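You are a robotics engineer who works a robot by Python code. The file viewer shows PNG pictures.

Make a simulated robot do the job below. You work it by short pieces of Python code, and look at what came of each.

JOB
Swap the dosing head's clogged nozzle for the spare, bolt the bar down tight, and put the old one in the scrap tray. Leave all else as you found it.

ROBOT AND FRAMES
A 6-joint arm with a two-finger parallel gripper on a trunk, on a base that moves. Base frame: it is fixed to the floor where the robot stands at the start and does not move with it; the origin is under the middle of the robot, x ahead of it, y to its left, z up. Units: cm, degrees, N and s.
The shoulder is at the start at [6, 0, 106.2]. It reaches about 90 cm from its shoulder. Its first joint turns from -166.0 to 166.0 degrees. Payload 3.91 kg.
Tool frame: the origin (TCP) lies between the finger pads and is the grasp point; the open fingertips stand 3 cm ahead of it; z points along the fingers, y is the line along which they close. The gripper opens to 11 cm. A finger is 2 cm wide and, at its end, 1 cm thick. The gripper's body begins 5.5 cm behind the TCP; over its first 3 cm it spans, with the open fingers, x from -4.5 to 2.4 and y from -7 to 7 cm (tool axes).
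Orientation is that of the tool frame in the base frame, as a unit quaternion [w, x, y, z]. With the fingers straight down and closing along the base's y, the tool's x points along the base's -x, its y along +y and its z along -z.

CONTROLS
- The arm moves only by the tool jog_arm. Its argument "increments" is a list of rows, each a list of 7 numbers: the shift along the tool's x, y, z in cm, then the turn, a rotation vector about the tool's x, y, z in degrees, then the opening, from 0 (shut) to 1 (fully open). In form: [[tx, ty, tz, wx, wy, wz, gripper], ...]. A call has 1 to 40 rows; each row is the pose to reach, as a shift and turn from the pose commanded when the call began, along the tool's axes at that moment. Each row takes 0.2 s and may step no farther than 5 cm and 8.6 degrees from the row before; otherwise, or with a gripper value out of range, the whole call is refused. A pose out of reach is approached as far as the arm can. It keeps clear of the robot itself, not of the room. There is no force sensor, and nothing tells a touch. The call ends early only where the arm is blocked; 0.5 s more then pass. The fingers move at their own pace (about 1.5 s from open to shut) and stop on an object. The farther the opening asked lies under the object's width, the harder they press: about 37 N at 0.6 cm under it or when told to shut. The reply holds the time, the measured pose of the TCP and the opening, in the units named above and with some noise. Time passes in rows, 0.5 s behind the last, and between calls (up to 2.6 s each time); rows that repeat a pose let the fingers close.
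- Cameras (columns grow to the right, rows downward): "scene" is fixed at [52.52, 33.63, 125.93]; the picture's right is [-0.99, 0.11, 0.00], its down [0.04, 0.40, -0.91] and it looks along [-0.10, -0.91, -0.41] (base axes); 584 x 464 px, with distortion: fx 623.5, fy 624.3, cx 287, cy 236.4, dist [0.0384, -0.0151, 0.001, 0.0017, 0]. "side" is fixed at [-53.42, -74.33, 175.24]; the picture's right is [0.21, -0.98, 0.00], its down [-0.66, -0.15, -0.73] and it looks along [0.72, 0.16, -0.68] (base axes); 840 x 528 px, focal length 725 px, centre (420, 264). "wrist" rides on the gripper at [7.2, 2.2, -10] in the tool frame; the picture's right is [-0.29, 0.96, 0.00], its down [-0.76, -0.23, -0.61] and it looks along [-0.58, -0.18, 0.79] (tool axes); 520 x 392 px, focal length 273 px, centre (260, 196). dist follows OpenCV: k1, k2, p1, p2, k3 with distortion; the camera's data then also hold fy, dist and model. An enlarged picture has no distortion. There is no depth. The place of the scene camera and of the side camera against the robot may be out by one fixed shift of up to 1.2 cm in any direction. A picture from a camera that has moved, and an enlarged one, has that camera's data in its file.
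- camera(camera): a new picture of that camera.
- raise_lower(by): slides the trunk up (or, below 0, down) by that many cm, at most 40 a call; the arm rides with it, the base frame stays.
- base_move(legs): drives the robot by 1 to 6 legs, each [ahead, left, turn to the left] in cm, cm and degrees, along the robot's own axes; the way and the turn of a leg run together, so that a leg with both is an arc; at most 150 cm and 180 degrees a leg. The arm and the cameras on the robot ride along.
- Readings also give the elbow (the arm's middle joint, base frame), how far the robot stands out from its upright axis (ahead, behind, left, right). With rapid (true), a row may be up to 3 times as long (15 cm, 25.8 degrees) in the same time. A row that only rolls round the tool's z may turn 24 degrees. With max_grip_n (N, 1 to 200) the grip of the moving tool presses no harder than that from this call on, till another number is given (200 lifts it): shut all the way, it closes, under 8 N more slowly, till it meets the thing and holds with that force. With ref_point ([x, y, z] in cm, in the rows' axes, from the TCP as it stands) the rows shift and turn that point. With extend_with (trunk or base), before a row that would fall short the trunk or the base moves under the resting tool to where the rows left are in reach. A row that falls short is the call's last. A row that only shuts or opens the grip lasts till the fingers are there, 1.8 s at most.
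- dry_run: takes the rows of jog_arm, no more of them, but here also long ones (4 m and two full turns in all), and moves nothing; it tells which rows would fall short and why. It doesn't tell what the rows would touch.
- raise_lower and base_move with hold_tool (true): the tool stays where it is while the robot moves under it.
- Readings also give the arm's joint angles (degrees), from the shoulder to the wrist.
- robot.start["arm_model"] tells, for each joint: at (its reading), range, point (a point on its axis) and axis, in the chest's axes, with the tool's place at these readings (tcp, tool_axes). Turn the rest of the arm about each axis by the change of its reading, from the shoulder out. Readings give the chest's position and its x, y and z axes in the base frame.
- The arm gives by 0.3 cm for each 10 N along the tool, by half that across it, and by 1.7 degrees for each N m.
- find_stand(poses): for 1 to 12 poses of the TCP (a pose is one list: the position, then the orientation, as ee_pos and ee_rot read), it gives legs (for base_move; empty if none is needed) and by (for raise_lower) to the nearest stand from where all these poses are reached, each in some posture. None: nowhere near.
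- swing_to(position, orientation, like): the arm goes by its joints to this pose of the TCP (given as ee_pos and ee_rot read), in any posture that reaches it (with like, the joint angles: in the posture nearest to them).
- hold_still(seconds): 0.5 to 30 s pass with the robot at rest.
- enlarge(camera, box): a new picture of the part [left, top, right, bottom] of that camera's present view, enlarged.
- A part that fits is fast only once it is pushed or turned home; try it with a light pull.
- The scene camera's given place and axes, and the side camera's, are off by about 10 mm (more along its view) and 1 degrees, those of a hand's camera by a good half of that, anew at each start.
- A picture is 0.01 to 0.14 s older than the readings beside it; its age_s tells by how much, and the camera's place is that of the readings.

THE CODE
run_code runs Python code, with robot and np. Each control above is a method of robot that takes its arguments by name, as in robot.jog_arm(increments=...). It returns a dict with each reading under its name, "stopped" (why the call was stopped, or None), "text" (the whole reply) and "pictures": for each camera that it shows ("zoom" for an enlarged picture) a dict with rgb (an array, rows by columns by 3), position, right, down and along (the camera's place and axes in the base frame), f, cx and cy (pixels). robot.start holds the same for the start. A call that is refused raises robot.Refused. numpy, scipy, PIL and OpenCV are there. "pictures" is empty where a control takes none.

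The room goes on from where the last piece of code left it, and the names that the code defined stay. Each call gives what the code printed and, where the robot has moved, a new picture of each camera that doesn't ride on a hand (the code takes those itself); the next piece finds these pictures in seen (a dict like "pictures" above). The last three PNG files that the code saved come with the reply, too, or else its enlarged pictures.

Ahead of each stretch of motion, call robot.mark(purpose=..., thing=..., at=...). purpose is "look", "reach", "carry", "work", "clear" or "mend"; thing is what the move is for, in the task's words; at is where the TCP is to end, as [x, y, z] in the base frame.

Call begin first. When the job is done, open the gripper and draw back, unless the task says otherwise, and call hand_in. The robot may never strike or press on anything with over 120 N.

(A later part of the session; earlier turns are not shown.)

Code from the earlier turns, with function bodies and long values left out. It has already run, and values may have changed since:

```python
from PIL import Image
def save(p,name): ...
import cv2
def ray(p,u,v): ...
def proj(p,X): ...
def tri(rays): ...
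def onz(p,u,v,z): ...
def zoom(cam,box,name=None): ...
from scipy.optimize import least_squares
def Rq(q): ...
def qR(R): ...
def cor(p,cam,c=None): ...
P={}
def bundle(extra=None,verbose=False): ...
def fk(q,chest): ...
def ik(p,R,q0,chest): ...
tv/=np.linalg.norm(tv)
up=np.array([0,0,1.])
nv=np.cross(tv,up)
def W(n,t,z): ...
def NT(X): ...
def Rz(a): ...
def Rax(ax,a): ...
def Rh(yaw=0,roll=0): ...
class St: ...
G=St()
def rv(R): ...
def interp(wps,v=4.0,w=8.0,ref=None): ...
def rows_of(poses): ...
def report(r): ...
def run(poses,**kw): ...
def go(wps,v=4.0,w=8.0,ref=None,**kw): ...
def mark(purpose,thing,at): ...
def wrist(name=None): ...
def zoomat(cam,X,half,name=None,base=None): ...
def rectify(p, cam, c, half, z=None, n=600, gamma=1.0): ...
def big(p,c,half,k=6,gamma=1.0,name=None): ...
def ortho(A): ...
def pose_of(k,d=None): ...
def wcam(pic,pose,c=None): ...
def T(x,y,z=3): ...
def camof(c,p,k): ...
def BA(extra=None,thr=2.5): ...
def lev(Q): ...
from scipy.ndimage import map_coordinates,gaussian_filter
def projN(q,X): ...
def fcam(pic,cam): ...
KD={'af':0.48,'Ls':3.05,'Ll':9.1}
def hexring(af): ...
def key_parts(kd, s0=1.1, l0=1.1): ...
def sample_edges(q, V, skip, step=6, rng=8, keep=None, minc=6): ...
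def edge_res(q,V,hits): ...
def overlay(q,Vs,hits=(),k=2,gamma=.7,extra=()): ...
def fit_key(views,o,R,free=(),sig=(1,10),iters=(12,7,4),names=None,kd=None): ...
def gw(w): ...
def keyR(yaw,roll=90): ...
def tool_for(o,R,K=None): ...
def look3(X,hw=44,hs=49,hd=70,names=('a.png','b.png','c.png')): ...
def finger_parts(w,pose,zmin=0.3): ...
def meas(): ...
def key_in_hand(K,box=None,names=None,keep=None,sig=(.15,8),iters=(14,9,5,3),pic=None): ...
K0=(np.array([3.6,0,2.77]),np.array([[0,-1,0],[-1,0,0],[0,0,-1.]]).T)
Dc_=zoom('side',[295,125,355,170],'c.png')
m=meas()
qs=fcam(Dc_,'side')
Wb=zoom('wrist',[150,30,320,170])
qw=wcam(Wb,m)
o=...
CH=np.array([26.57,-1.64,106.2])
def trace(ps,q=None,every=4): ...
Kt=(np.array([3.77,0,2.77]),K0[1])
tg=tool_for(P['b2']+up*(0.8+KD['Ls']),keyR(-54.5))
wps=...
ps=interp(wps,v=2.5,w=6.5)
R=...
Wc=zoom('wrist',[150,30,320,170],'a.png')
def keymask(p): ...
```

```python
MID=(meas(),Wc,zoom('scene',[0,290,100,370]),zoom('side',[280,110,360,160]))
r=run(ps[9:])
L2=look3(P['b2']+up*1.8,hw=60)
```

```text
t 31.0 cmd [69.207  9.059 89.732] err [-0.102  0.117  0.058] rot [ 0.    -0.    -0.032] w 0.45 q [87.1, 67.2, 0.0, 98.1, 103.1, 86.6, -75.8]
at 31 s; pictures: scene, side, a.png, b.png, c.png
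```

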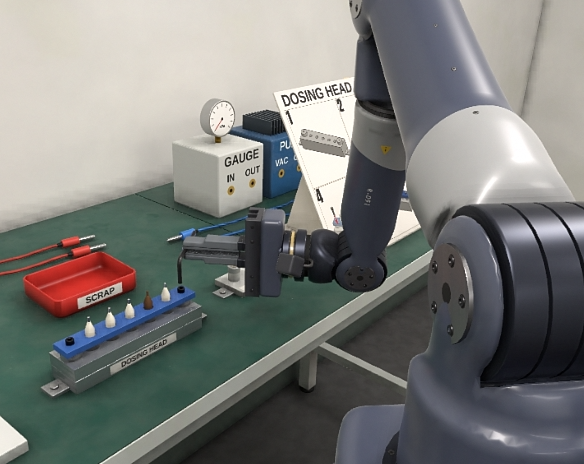

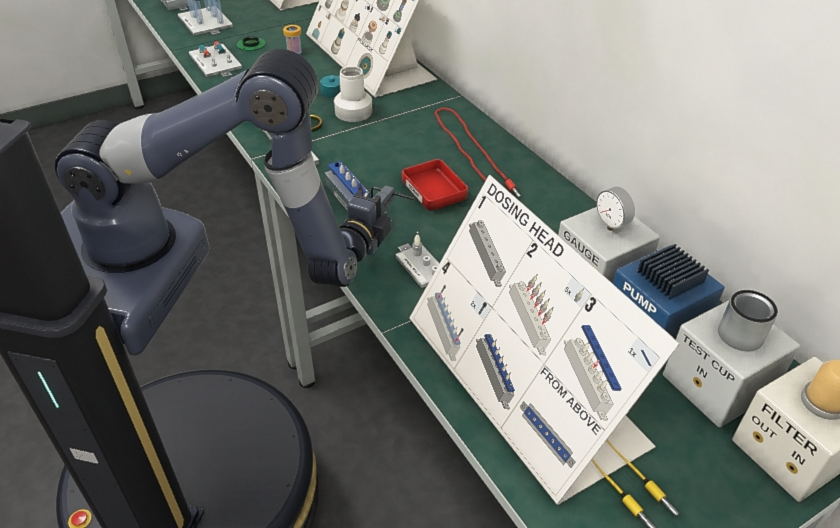

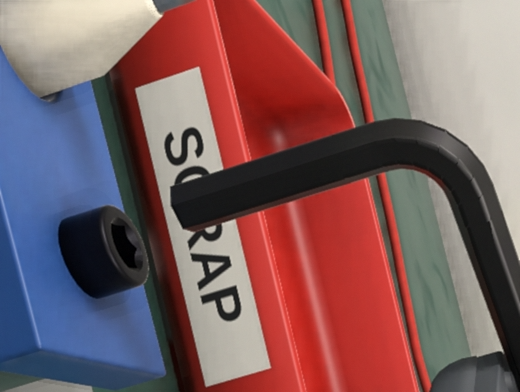

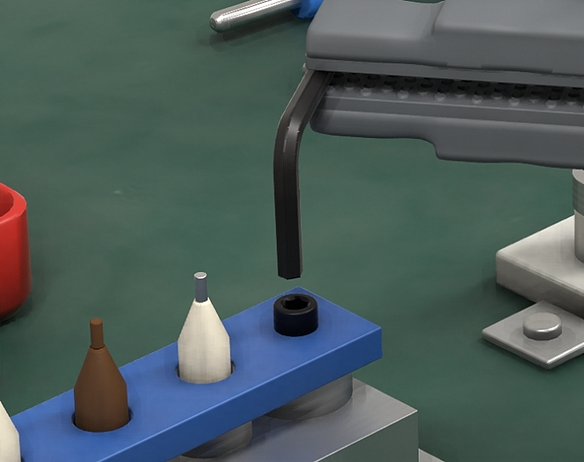

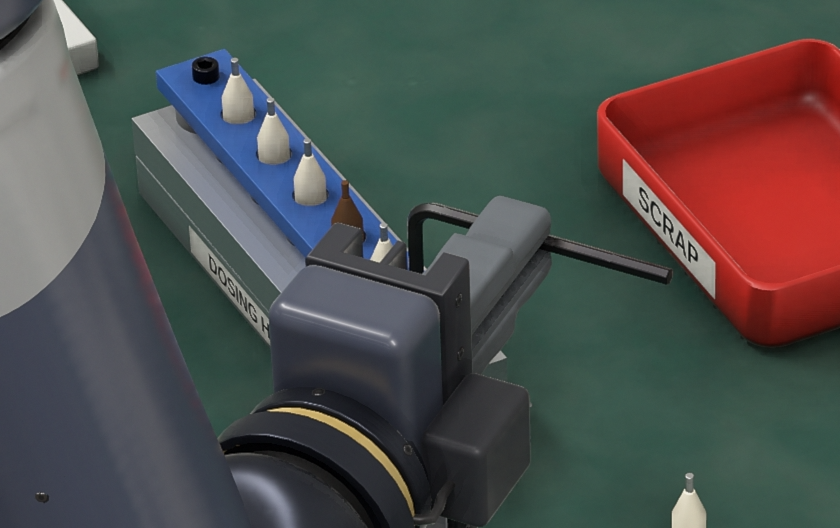

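```python
def darkfeat(rgb):
    im=rgb.astype(float);V=im.max(2);C=V-im.min(2)
    f=np.clip(np.clip(C-6,0,None)*2.2+np.clip(V-60,0,None)*.6,0,110)
    return np.repeat(f[...,None],3,2)
_se=sample_edges
def sample_edges(q,V,skip,**kw):
    if q.get('feat'):
        q2=dict(q);q2['rgb']=q['feat'](q['rgb']);return _se(q2,V,skip,**kw)
    return _se(q,V,skip,**kw)
def dk(q): q=dict(q);q['feat']=darkfeat;return q
def cyl(r,z0,z1,n=48):
    a=np.arange(n)*2*np.pi/n;return np.array([[r*np.cos(t),r*np.sin(t),z] for z in(z0,z1) for t in a])
HEAD=np.vstack([cyl(.475,-.57,-.04),cyl(.44,0,0)[:48]])
def fit_shift(qs,V,X0,iters=(14,8,4),sig=.3,keep=None):
    x=np.zeros(3)
    for rng in iters:
        Hs=[(q,sample_edges(q,V+X0+x,lambda a,b:False,rng=rng,step=4,keep=keep)) for q in qs]
        s=least_squares(lambda x:np.concatenate([edge_res(q,V+X0+x,h) for q,h in Hs]+[x/sig]),x,loss='cauchy');x=s.x
    return X0+x,Hs
def align_to(q,V,X0,**kw):
    X,Hs=fit_shift([q],V,X0,**kw);d=X-X0;u=X0-q['position'];u/=np.linalg.norm(u);d-=u*(d@u)
    q=dict(q);q['position']=q['position']-d;return q,d
def crop(im,c,h,k):
    x,y=int(c[0]*k),int(c[1]*k);im=cv2.copyMakeBorder(im,h,h,h,h,0);return im[y:y+2*h,x:x+2*h]
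m=meas()
qw,d1=align_to(dk(wcam(L2[1],m)),HEAD,P['b2']);qs,d2=align_to(dk(fcam(L2[2],'scene')),HEAD,P['b2']);print(NT(d1),NT(d2))
o,R,_=fit_key([(qw,'SL',lambda c,X:c[1]<345),(qs,'S'),(dk(fcam(L2[3],'side')),'L',lambda c,X:c[0]>560)],m[0]+m[1]@Kt[0],m[1]@Kt[1],sig=(.3,2))
tip=o+R[:,0]*KD['Ls'];print('tip-bolt',NT(tip-P['b2']),'S',NT(R[:,0]),'L',NT(R[:,1]),np.degrees(np.arctan2(R[:,1]@tv,R[:,1]@nv)))
Vs=[o+V@R.T for V in key_parts(KD).values()]+[HEAD+P['b2']]
Image.fromarray(overlay(qw,Vs,extra=[P['b2']])).save('a.png')
Image.fromarray(crop(overlay(qs,Vs,k=4,extra=[P['b2']]),(290,245),400,4)).save('b.png')
```

```text
[0.001 0.081 0.059] [ 0.004 -0.005  0.012]
med res 0.29456985190137175 174 {'af': 0.47, 'Ls': 3.3, 'Ll': 9.15}
tip-bolt [-0.102  0.173  0.817] S [-0.015 -0.002 -1.   ] L [ 0.578 -0.816 -0.007] -54.66484935458135
at 31 s; pictures: a.png, b.png
```

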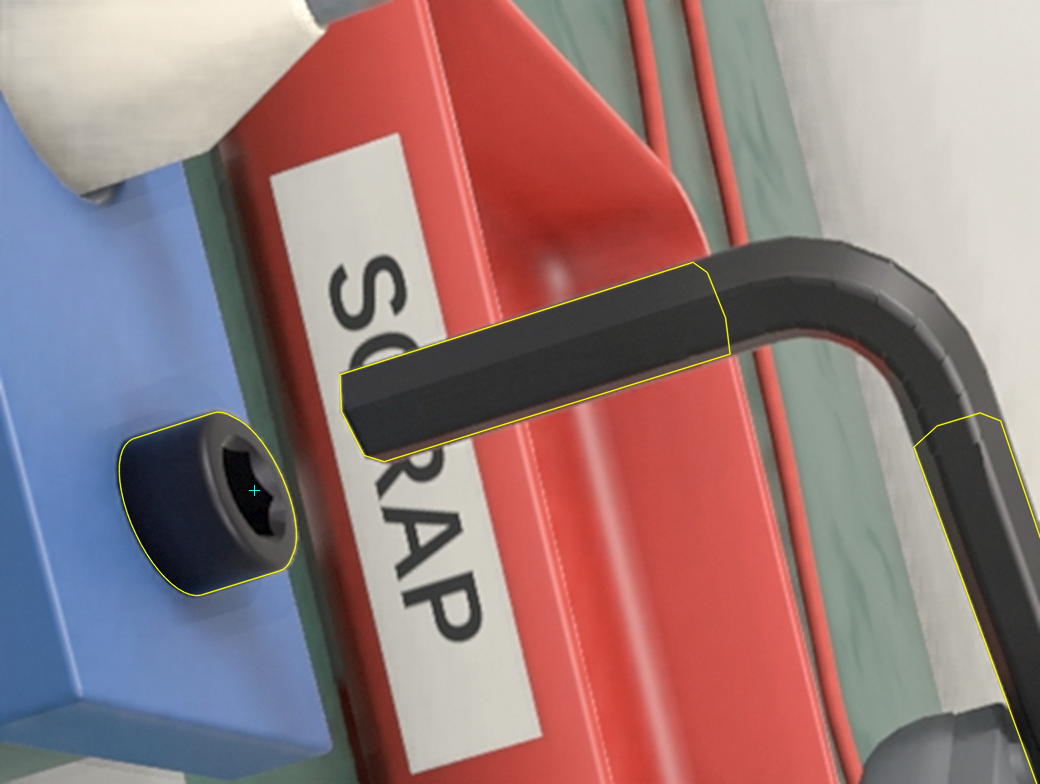

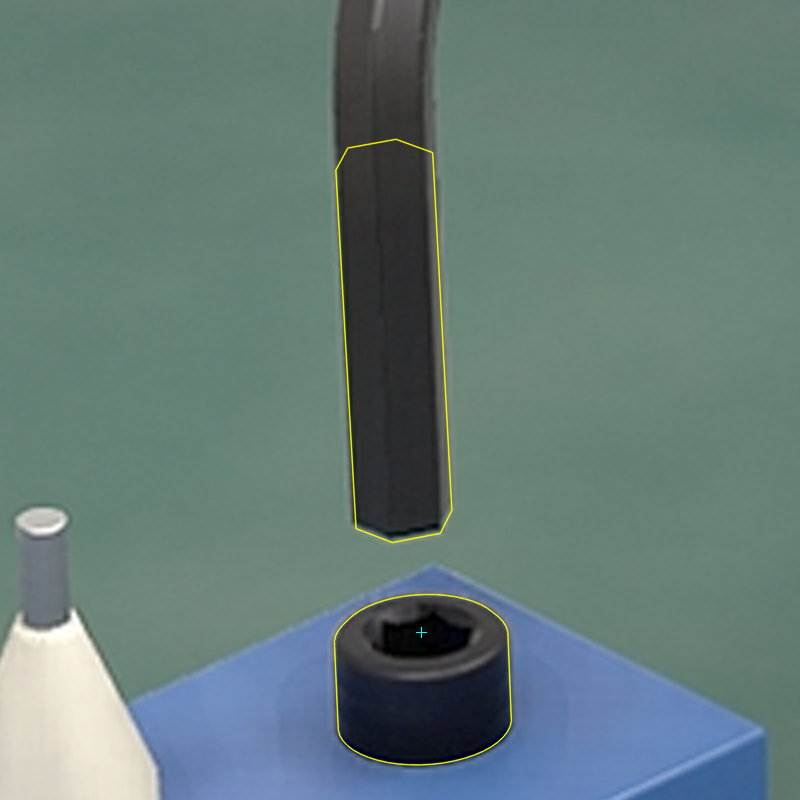

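```python
def key_vs_bolt(b,K,hw=60,side=None,wkeep=None,skeep=None,zoff=1.5,show=True,sig=(.2,1.5),parts='S',iters=(12,7,4)):
    m=meas();B=P[b] if isinstance(b,str) else b
    L=look3(B+up*zoff,hw=hw,names=(None,None,None))
    o0=m[0]+m[1]@K[0];R0_=m[1]@K[1]
    Vk=o0+key_parts(KD)['S']@R0_.T
    def notkey(q):
        uv=projN(q,Vk).astype('f4');hull=cv2.convexHull(uv)
        return lambda c,X: cv2.pointPolygonTest(hull,(float(c[0]),float(c[1])),True)<-14
    def nothead(q,ex):
        uv=projN(q,HEAD+B).astype('f4');hull=cv2.convexHull(uv)
        return lambda c,X: cv2.pointPolygonTest(hull,(float(c[0]),float(c[1])),True)<-5 and (ex is None or ex(c,X))
    views=[];ds=[]
    far=lambda c,X:(m[1].T@(X-m[0]))[0]>1.9 or (m[1].T@(X-m[0]))[2]>3.6
    for q,pt,ex in[(wcam(L[1],m),'SL' if parts=='S' else 'S',wkeep or far),(fcam(L[2],'scene'),'S',skeep)]+([(fcam(L[3],'side'),'S',side)] if side else []):
        q=dk(q);q,d=align_to(q,HEAD,B,keep=notkey(q));ds.append(NT(d));views.append((q,pt,nothead(q,ex)))
    o,R,_=fit_key(views,o0-(ds[0][0]*nv+ds[0][1]*tv+ds[0][2]*up),R0_,sig=sig,iters=iters)
    tip=o+R[:,0]*KD['Ls'];print('shifts',ds);print('tip-bolt',NT(tip-B),'S',NT(R[:,0]),'yaw',round(np.degrees(np.arctan2(R[:,1]@tv,R[:,1]@nv)),1))
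    Vs=[o+V@R.T for V in key_parts(KD).values()]+[HEAD+B]
    ims=[]
    for v in views:
        q=v[0];sc=q['f']/np.linalg.norm(B-q['position']);k=max(2,int(round(150/sc)))
        ims.append(crop(overlay(q,Vs,k=k,extra=[B]),projN(q,B+up*.6)[0],280,k))
    if show: Image.fromarray(np.hstack(ims)).save('a.png')
    G.L=L
    return tip-B,o,R
mark('work','right bolt',G.p+W(.1,-.17,-1.1))
r=go([(G.p+W(.1,-.17,-.3),None,0,.5),(G.p+W(.1,-.17,-.68),None,0,.5)])
d,o,R=key_vs_bolt('b2',Kt)
```

```text
t 31.9 cmd [69.307  8.889 89.052] err [-0.026 -0.163  0.088] rot [ 0.    -0.    -0.032] w 0.45 q [87.3, 68.3, 0.0, 97.1, 102.9, 86.7, -75.8] 
med res 0.5298283544534392 118 {'af': 0.47, 'Ls': 3.3, 'Ll': 9.15}
shifts [array([ 0.042, -0.117, -0.007]), array([ 0.007, -0.008,  0.019])]
tip-bolt [ 0.057 -0.075  0.263] S [-0.004 -0.002 -1.   ] yaw -61.4
at 32 s; pictures: scene, side, a.png
```

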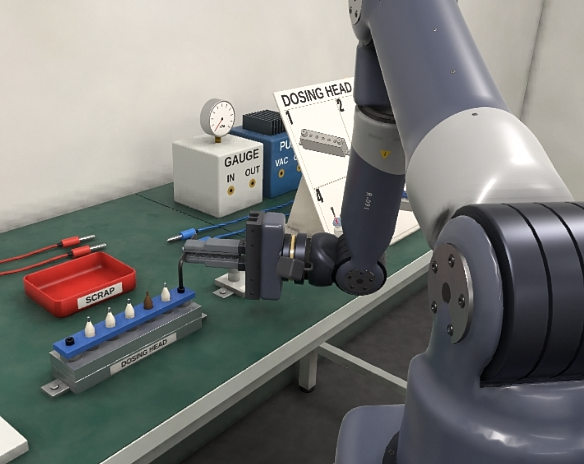

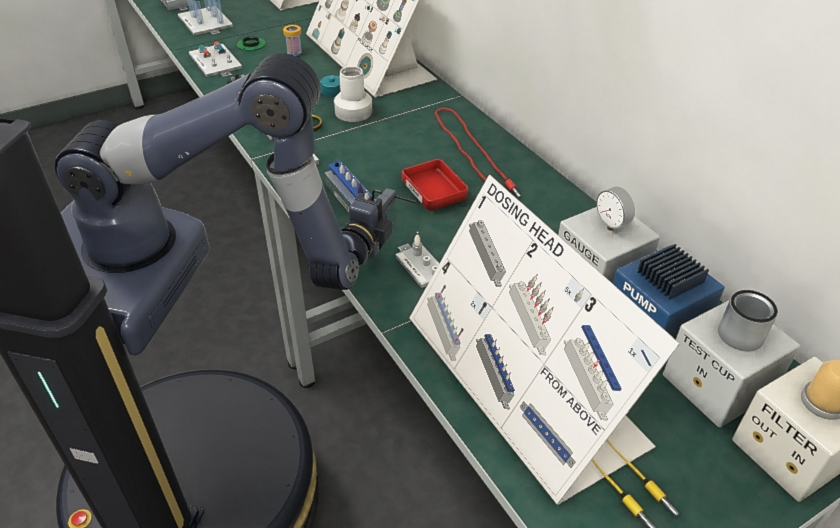

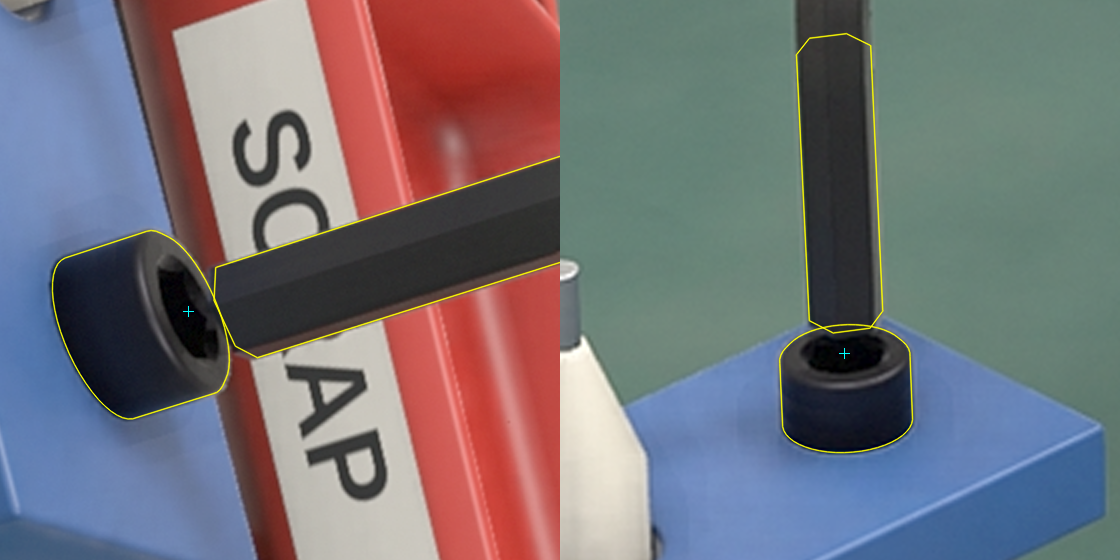

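```python
r=go([(G.p+W(-.055,.07,-.17),None,0,.5)])
d,o,R=key_vs_bolt('b2',Kt,sig=(.2,.15))
```

```text
t 32.3 cmd [69.252  8.959 88.882] err [-0.159  0.047  0.188] rot [ 0.    -0.    -0.032] w 0.45 q [87.3, 68.5, 0.0, 97.3, 103.0, 86.7, -76.2] 
med res 0.583084675051226 102 {'af': 0.47, 'Ls': 3.3, 'Ll': 9.15}
shifts [array([-0.015,  0.1  ,  0.048]), array([ 0.007, -0.008,  0.019])]
tip-bolt [-0.053 -0.003  0.112] S [-0.001  0.001 -1.   ] yaw -54.6
at 32 s; pictures: scene, side, a.png
```

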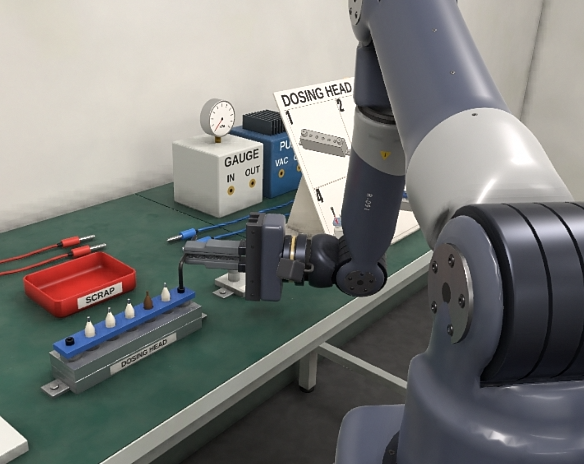

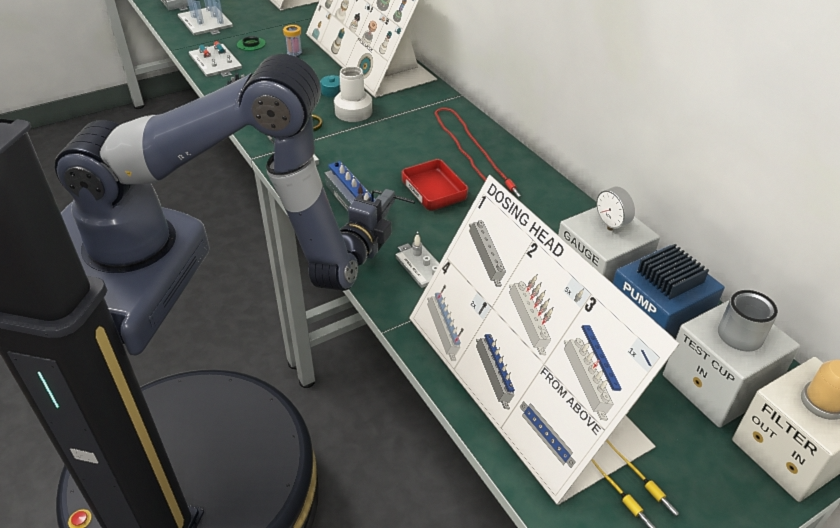

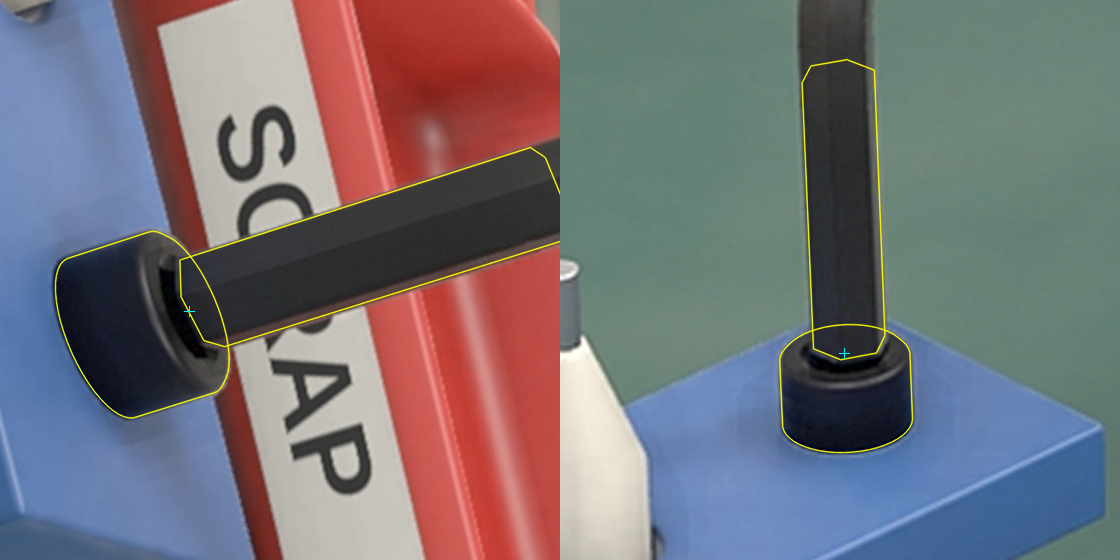

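```python
r=go([(G.p+W(.03,0,-.15),None,0,.2),(G.p+W(.03,0,-.45),None,0,.15)])
d,o,R=key_vs_bolt('b2',Kt,sig=(.2,.15))
save(G.L[1],'b.png')
```

```text
t 33.1 cmd [69.282  8.959 88.432] err [-0.104  0.077  0.168] rot [ 0.075 -0.087 -0.146] w 0.45 q [87.3, 69.3, 0.0, 96.8, 103.1, 86.9, -76.4] 
med res 0.6878353339840573 88 {'af': 0.47, 'Ls': 3.3, 'Ll': 9.15}
shifts [array([-0.027,  0.093,  0.016]), array([ 0.007, -0.007,  0.018])]
tip-bolt [-0.015  0.011 -0.31 ] S [ 0.001  0.002 -1.   ] yaw -54.7
at 33 s; pictures: scene, side, a.png, b.png
```

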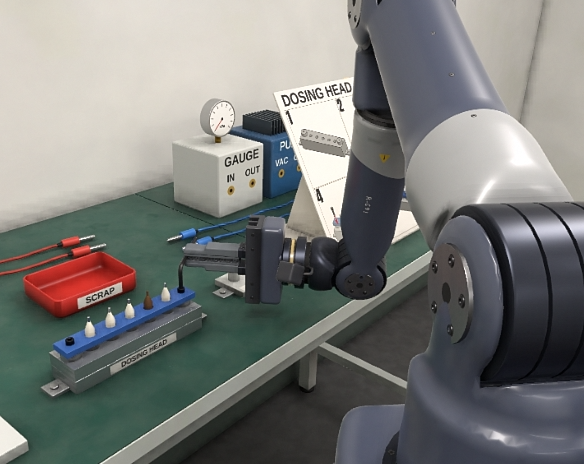

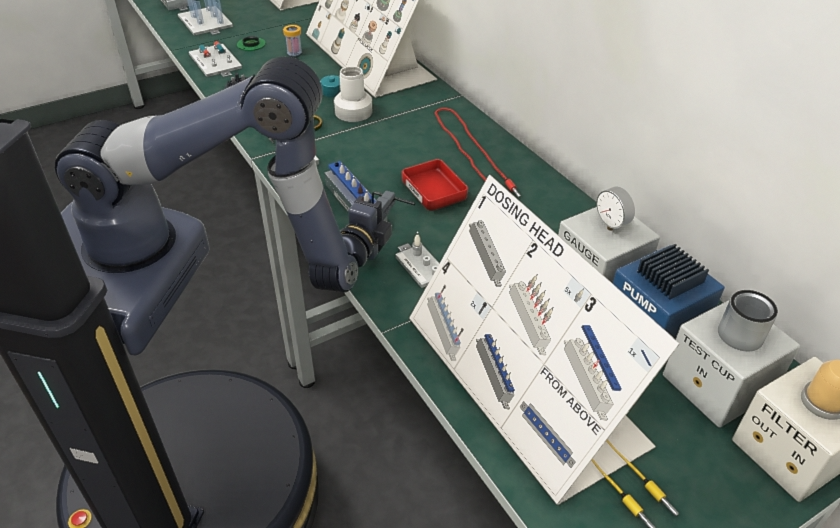

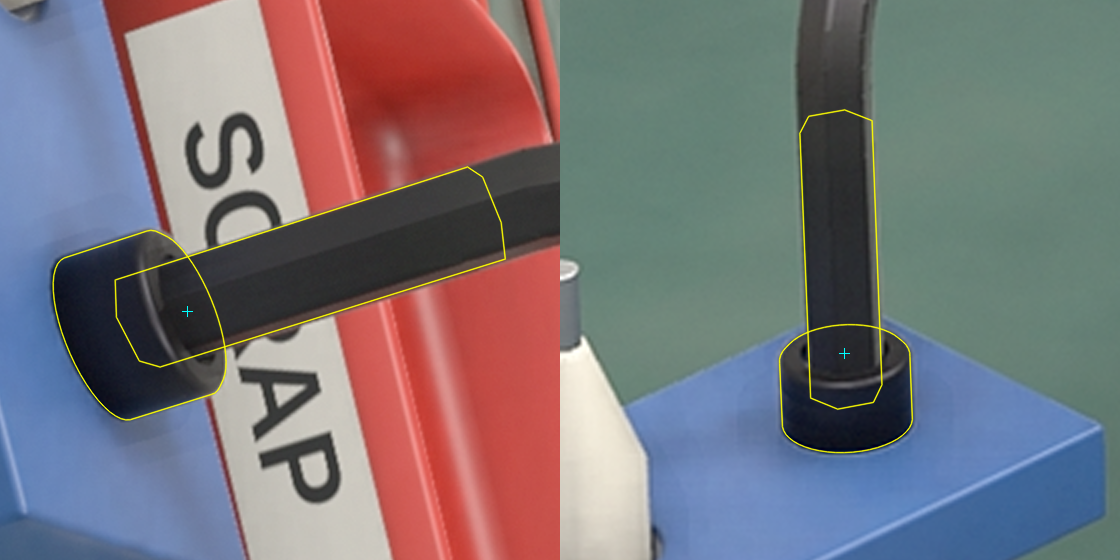

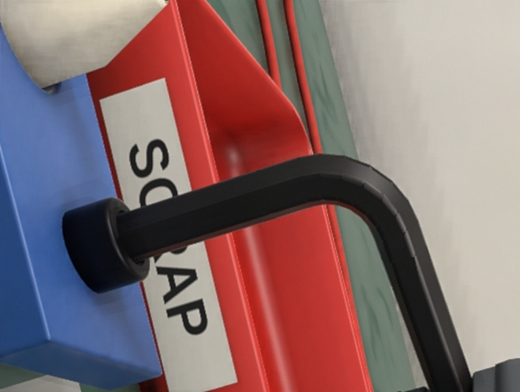

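```python
r=go([(G.p+W(.01,0,-.1),None,0,.2),(None,None,gw(1.5))])
d,o,R=key_vs_bolt('b2',Kt,sig=(.3,4),hw=75,iters=(22,12,7,4))
save(G.L[1],'b.png');save(G.L[2],'c.png')
```

```text
t 33.8 cmd [69.292  8.959 88.332] err [-0.168 -0.108  0.098] rot [ 0.323 -0.025 -0.26 ] w 1.48 q [87.3, 69.7, 0.0, 96.5, 103.1, 87.1, -76.3] 
med res 0.6880880595125787 73 {'af': 0.47, 'Ls': 3.3, 'Ll': 9.15}
shifts [array([0.014, 0.006, 0.042]), array([ 0.004, -0.009,  0.016])]
tip-bolt [-0.017  0.028 -0.302] S [-0.074  0.118 -0.99 ] yaw -55.0
at 34 s; pictures: scene, side, a.png, b.png, c.png
```

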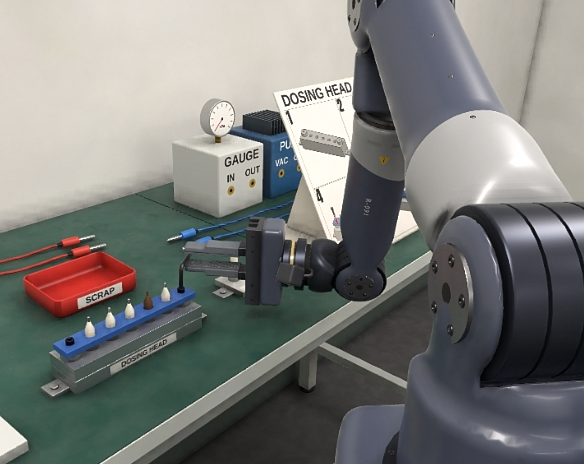

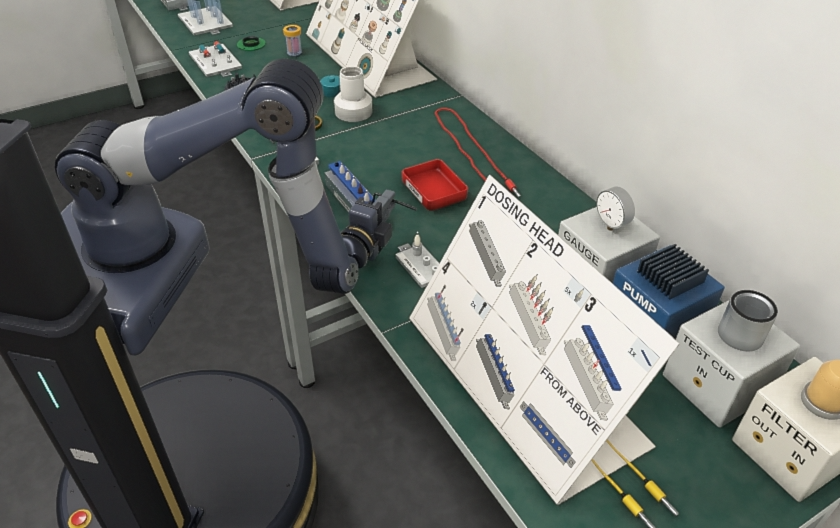

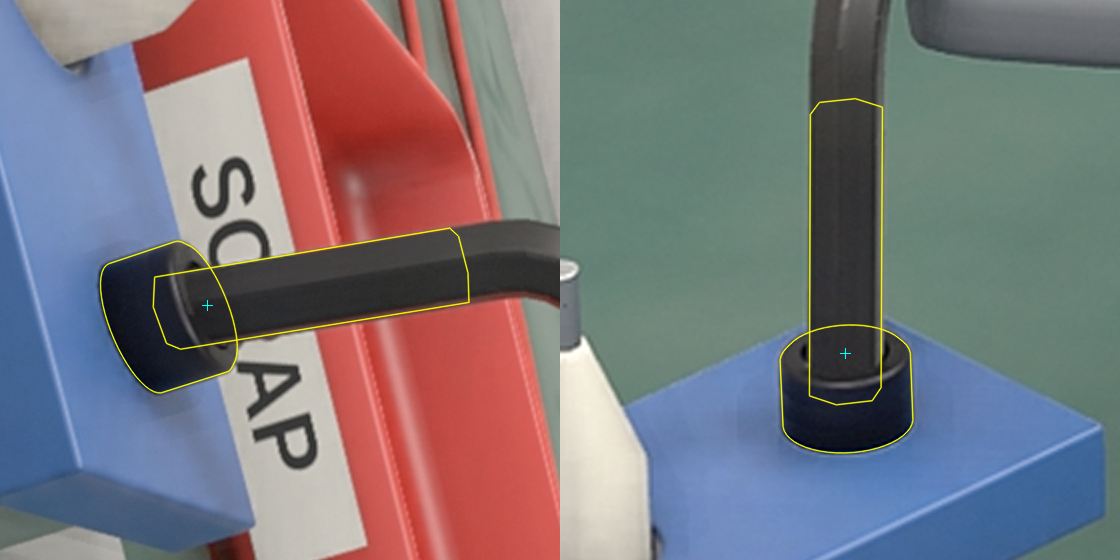

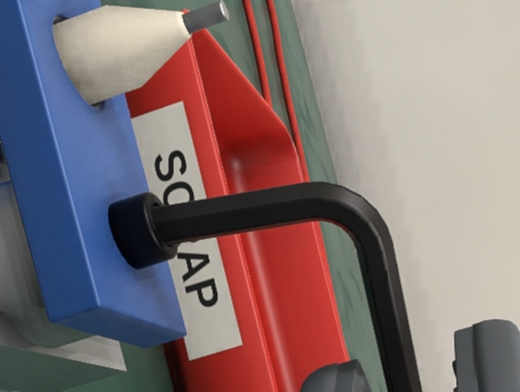

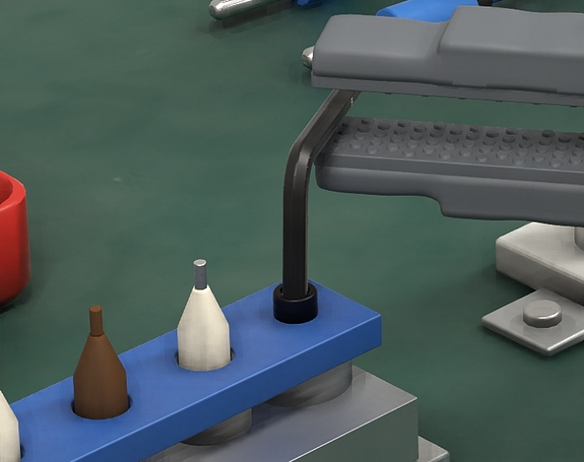

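```python
m=meas();Kl=(m[1].T@(o-m[0]),m[1].T@R)
r=go([(None,None,gw(2.1))])
d,o,R=key_vs_bolt('b2',Kl,sig=(.3,4),hw=75,iters=(18,12,7,4))
save(G.L[1],'b.png');save(G.L[2],'c.png');print(np.degrees(np.arccos(-R[2,0])))
```

```text
t 34.4 cmd [69.292  8.959 88.332] err [-0.183 -0.094  0.058] rot [ 0.323 -0.025 -0.26 ] w 2.07 q [87.3, 69.7, 0.0, 96.5, 103.1, 87.1, -76.4] 
med res 0.6767015402322376 71 {'af': 0.47, 'Ls': 3.3, 'Ll': 9.15}
shifts [array([0.015, 0.003, 0.04 ]), array([ 0., -0.,  0.])]
tip-bolt [-0.026  0.026 -0.315] S [-0.081  0.123 -0.989] yaw -54.7
8.438490731435918
at 34 s; pictures: scene, side, a.png, b.png, c.png
```

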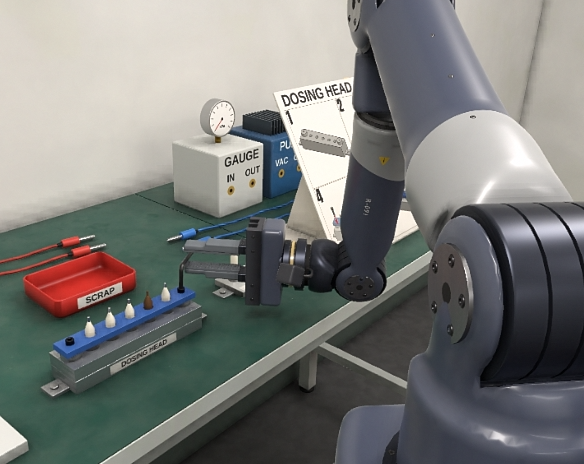

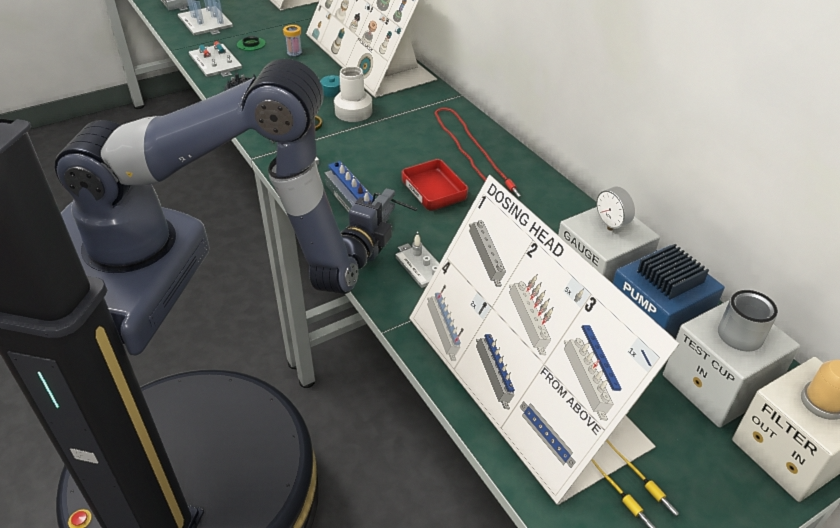

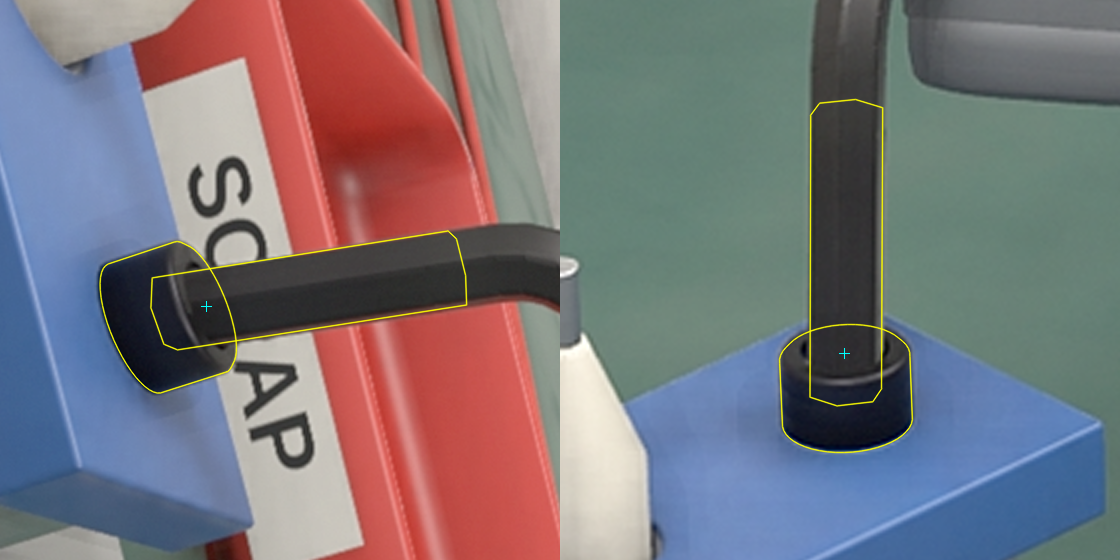

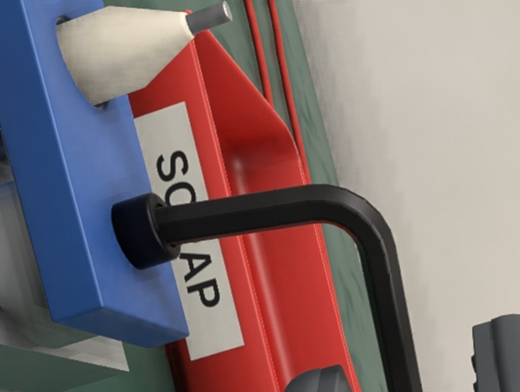

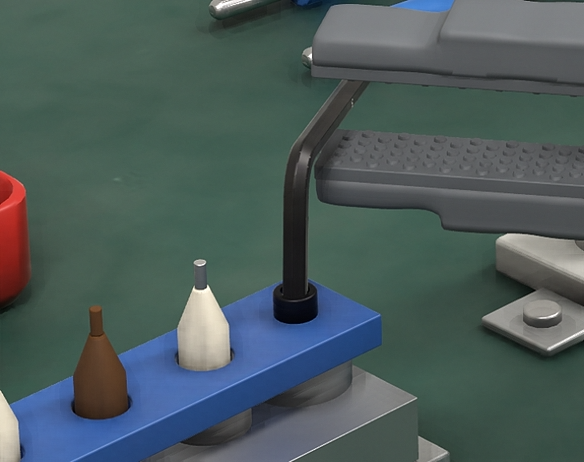

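```python
K3=(np.array([3.7,0,1.7]),np.array([[0,0,1],[-1,0,0],[0,-1,0.]]).T)
print(np.linalg.det(K3[1]))
KS=(o.copy(),R.copy())
tg=tool_for(o,R,K3)
ps=interp([(*tg,gw(2.1))],ref=[0,0,2.2])
for p,Rr,g in ps[::2]: print(Rr.T@(o+R[:,1]*3.7-p))
trace(ps,every=4)
mark('reach','hex key',tg[0])
r=run(ps)
d,o,R=key_vs_bolt('b2',K3,sig=(.3,1),hw=60,side=lambda c,X:True,iters=(14,8,4))
save(G.L[1],'b.png');save(G.L[3],'c.png')
m=meas();print(m[1].T@(o-m[0]),m[1].T@R)
```

```text
1.0
[-0.202 -0.162  2.701]
[-0.185  0.064  2.591]
[-0.157  0.216  2.41 ]
[-0.12   0.276  2.19 ]
[-0.075  0.236  1.965]
[-0.025  0.099  1.773]
0 [ 87.  65.   0.  98. 100.  79. -73.] 0.0
4 [ 81.  50.   0.  99.  80.  51. -45.] 0.0
8 [70. 45.  0. 88. 33. 45.  7.] 0.0
11 [62. 50.  0. 75.  6. 61. 35.] 0.0
t 37.3 cmd [71.764 10.162 89.721] err [ 0.015 -0.001  0.109] rot [-0.006  0.099  0.199] w 2.07 q [62.5, 50.0, 0.0, 75.1, 6.1, 61.4, 34.8] 
med res 0.5237227342147497 55 {'af': 0.47, 'Ls': 3.3, 'Ll': 9.15}
shifts [array([-0.075, -0.003,  0.005]), array([ 0.009, -0.006,  0.02 ]), array([0., 0., 0.])]
tip-bolt [-0.035  0.019 -0.335] S [-0.086  0.12  -0.989] yaw -54.2
[3.684 0.011 1.833] [[ 0.    -1.    -0.005]
 [-0.004  0.005 -1.   ]
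 [ 1.     0.    -0.004]]
at 37 s; pictures: scene, side, a.png, b.png, c.png
```

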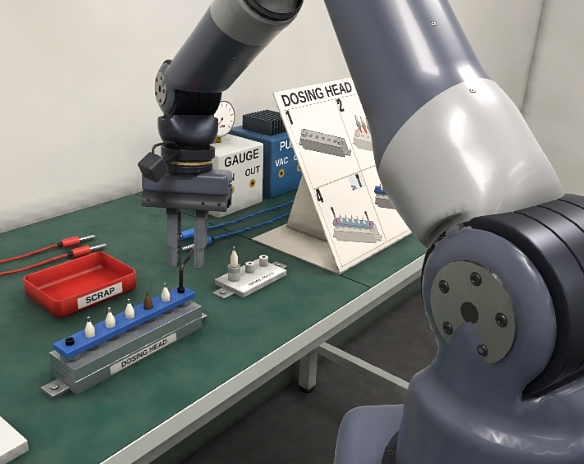

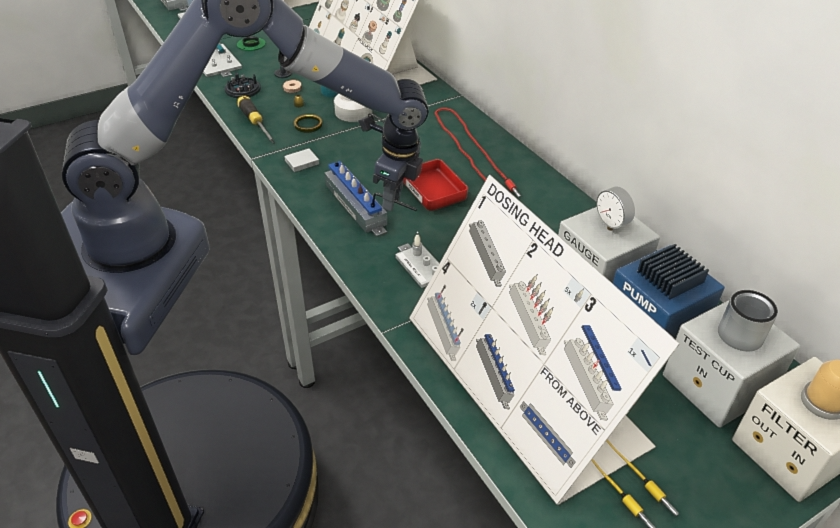

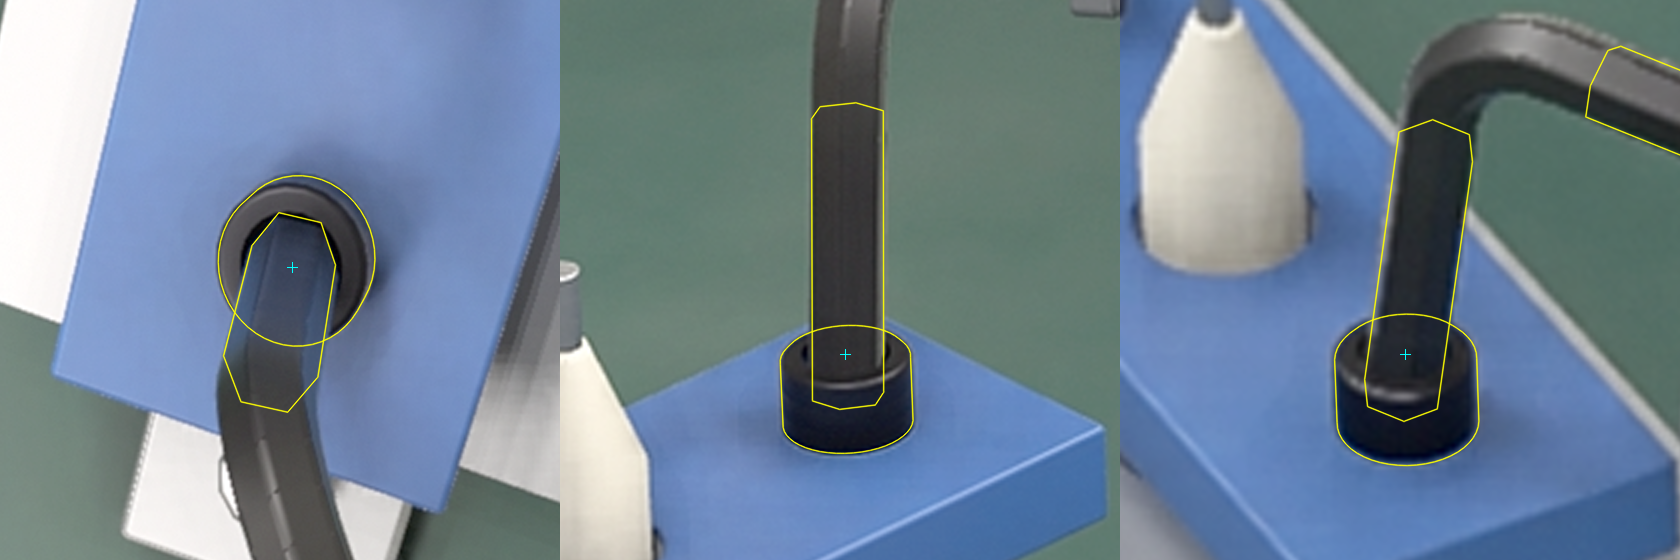

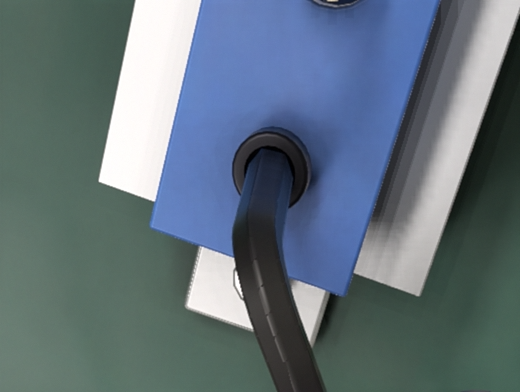

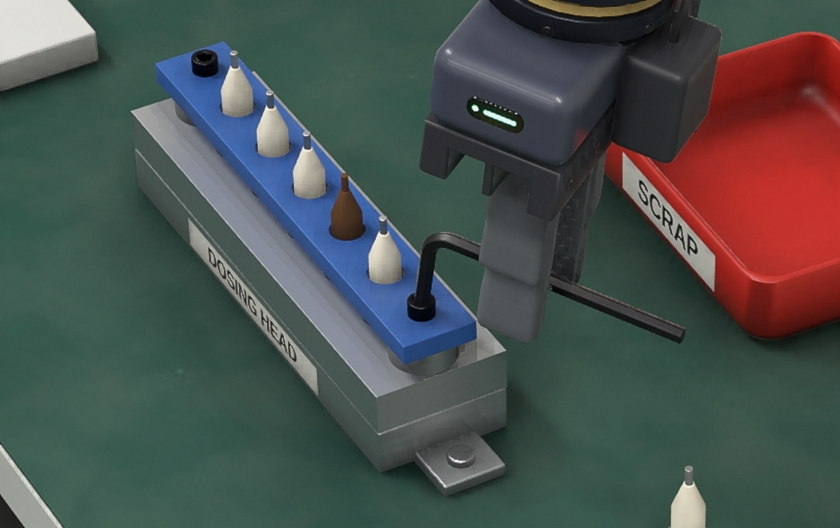

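```python
K3=(np.array([3.69,0,1.82]),K3[1])
ref=K3[0]+np.array([0,0,3.15])
Xr=G.p+G.R@ref
Rv=Rh(-54.3)
mark('work','right bolt',Xr-Rv@ref)
r=go([(None,None,0),(Xr-Rv@ref,Rv,0)],w=3,ref=ref)
d,o,R=key_vs_bolt('b2',K3,sig=(.3,1),hw=60,side=lambda c,X:True,iters=(14,8,4))
save(G.L[1],'b.png')
m=meas();print(m[1].T@(o-m[0]),m[1].T@R)
def hand_pic(name=None): return zoom('wrist',[205,55,292,160],name)
H0=hand_pic()
```

```text
t 38.7 cmd [71.409 10.754 90.316] err [-0.006  0.052 -0.106] rot [0.123 0.106 0.116] w 0.38 q [59.7, 46.0, 0.0, 81.4, 0.1, 52.6, 40.4] 
med res 0.5983537505749119 51 {'af': 0.47, 'Ls': 3.3, 'Ll': 9.15}
shifts [array([-0.033,  0.062, -0.019]), array([0., 0., 0.]), array([0., 0., 0.])]
tip-bolt [-0.025  0.013 -0.287] S [-0.01 -0.   -1.  ] yaw -54.0
[3.624 0.003 1.575] [[ 0.003 -1.    -0.004]
 [-0.008  0.004 -1.   ]
 [ 1.     0.003 -0.008]]
at 39 s; pictures: scene, side, a.png, b.png
```

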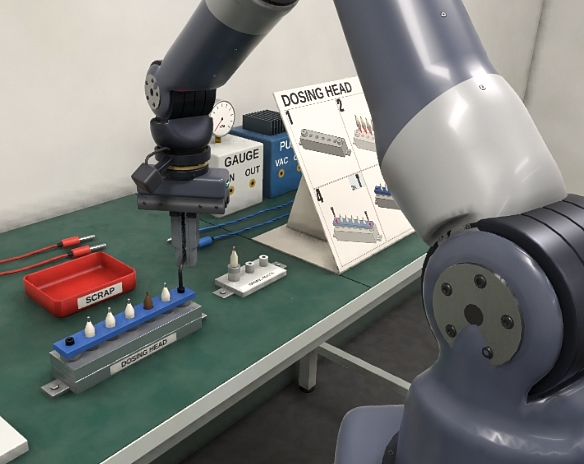

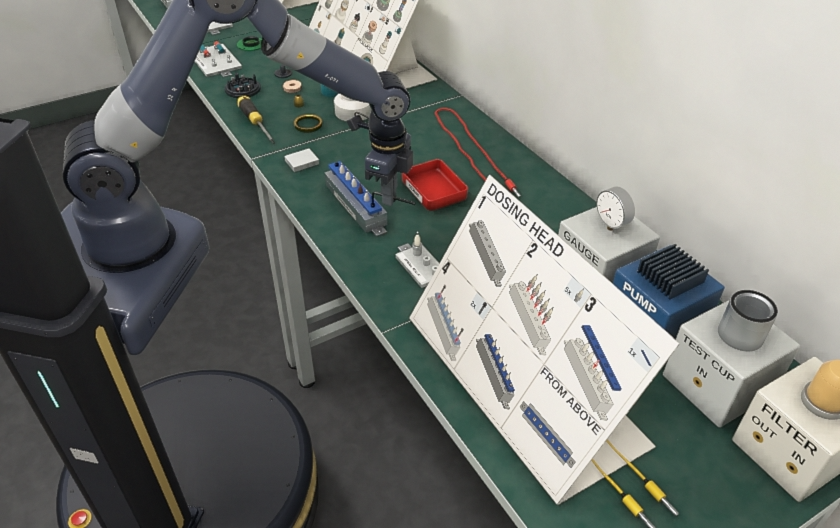

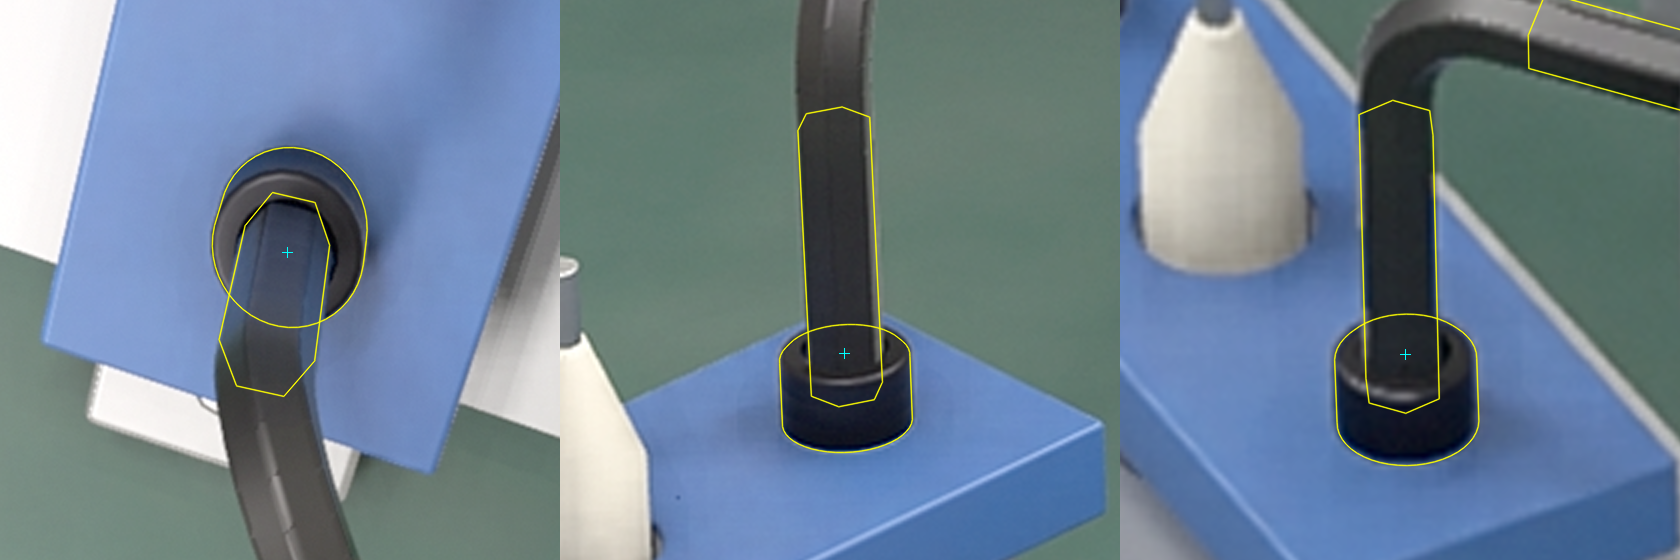

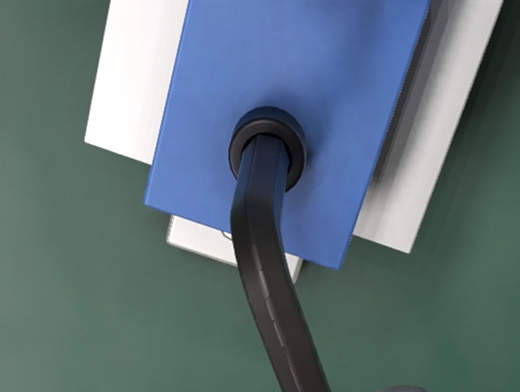

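```python
def yaw_of(R): return np.degrees(np.arctan2(-R[:,0]@tv,-R[:,0]@nv))
def arc(C,a,step=6.0,dz=0.0,p=None,R=None,g=None):
    p=G.p if p is None else p;R=G.R if R is None else R;g=G.g if g is None else g
    n=max(1,int(np.ceil(abs(a)/step-1e-6)));out=[]
    for i in range(1,n+1):
        Q=Rz(a*i/n);out.append((C+Q@(p-C)+up*dz*i/n,Q@R,g))
    return out
C2=P['b2'].copy()
mark('work','right bolt',arc(C2,26)[-1][0])
pics=[]
for a in (9,3,3,4):
    r=run(arc(C2,a,step=3));print('   yaw',round(yaw_of(G.R),1))
    pics.append(hand_pic()['rgb'][:,100:420])
    if r['grip_width']>0.6: break
Image.fromarray(np.hstack([H0['rgb'][:,100:420]]+pics)).save('a.png')
s=zoomat('scene',P['b2']+up*1.5,49,'b.png')
```

```text
t 39.7 cmd [71.849 11.125 90.316] err [-0.069 -0.031  0.054] rot [-0.229 -0.001 -0.12 ] w 0.38 q [58.9, 46.2, 0.0, 80.8, -0.5, 52.8, 32.7] 
   yaw -45.3
t 40.2 cmd [71.982 11.263 90.316] err [-0.041 -0.075  0.054] rot [-0.465  0.215  0.201] w 0.38 q [58.6, 46.4, 0.0, 80.4, -0.6, 53.2, 30.0] 
   yaw -42.3
t 40.8 cmd [72.108 11.409 90.316] err [-0.028 -0.006  0.074] rot [-0.35   0.095  0.038] w 0.38 q [58.5, 46.5, 0.0, 80.3, -0.4, 53.2, 27.0] 
   yaw -39.3
t 41.7 cmd [72.263 11.612 90.316] err [-0.094  0.011  0.054] rot [0.104 0.125 0.016] w 0.38 q [58.4, 46.7, 0.0, 79.9, 0.0, 53.5, 22.9] 
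   yaw -35.3
at 42 s; pictures: scene, side, a.png, b.png
```

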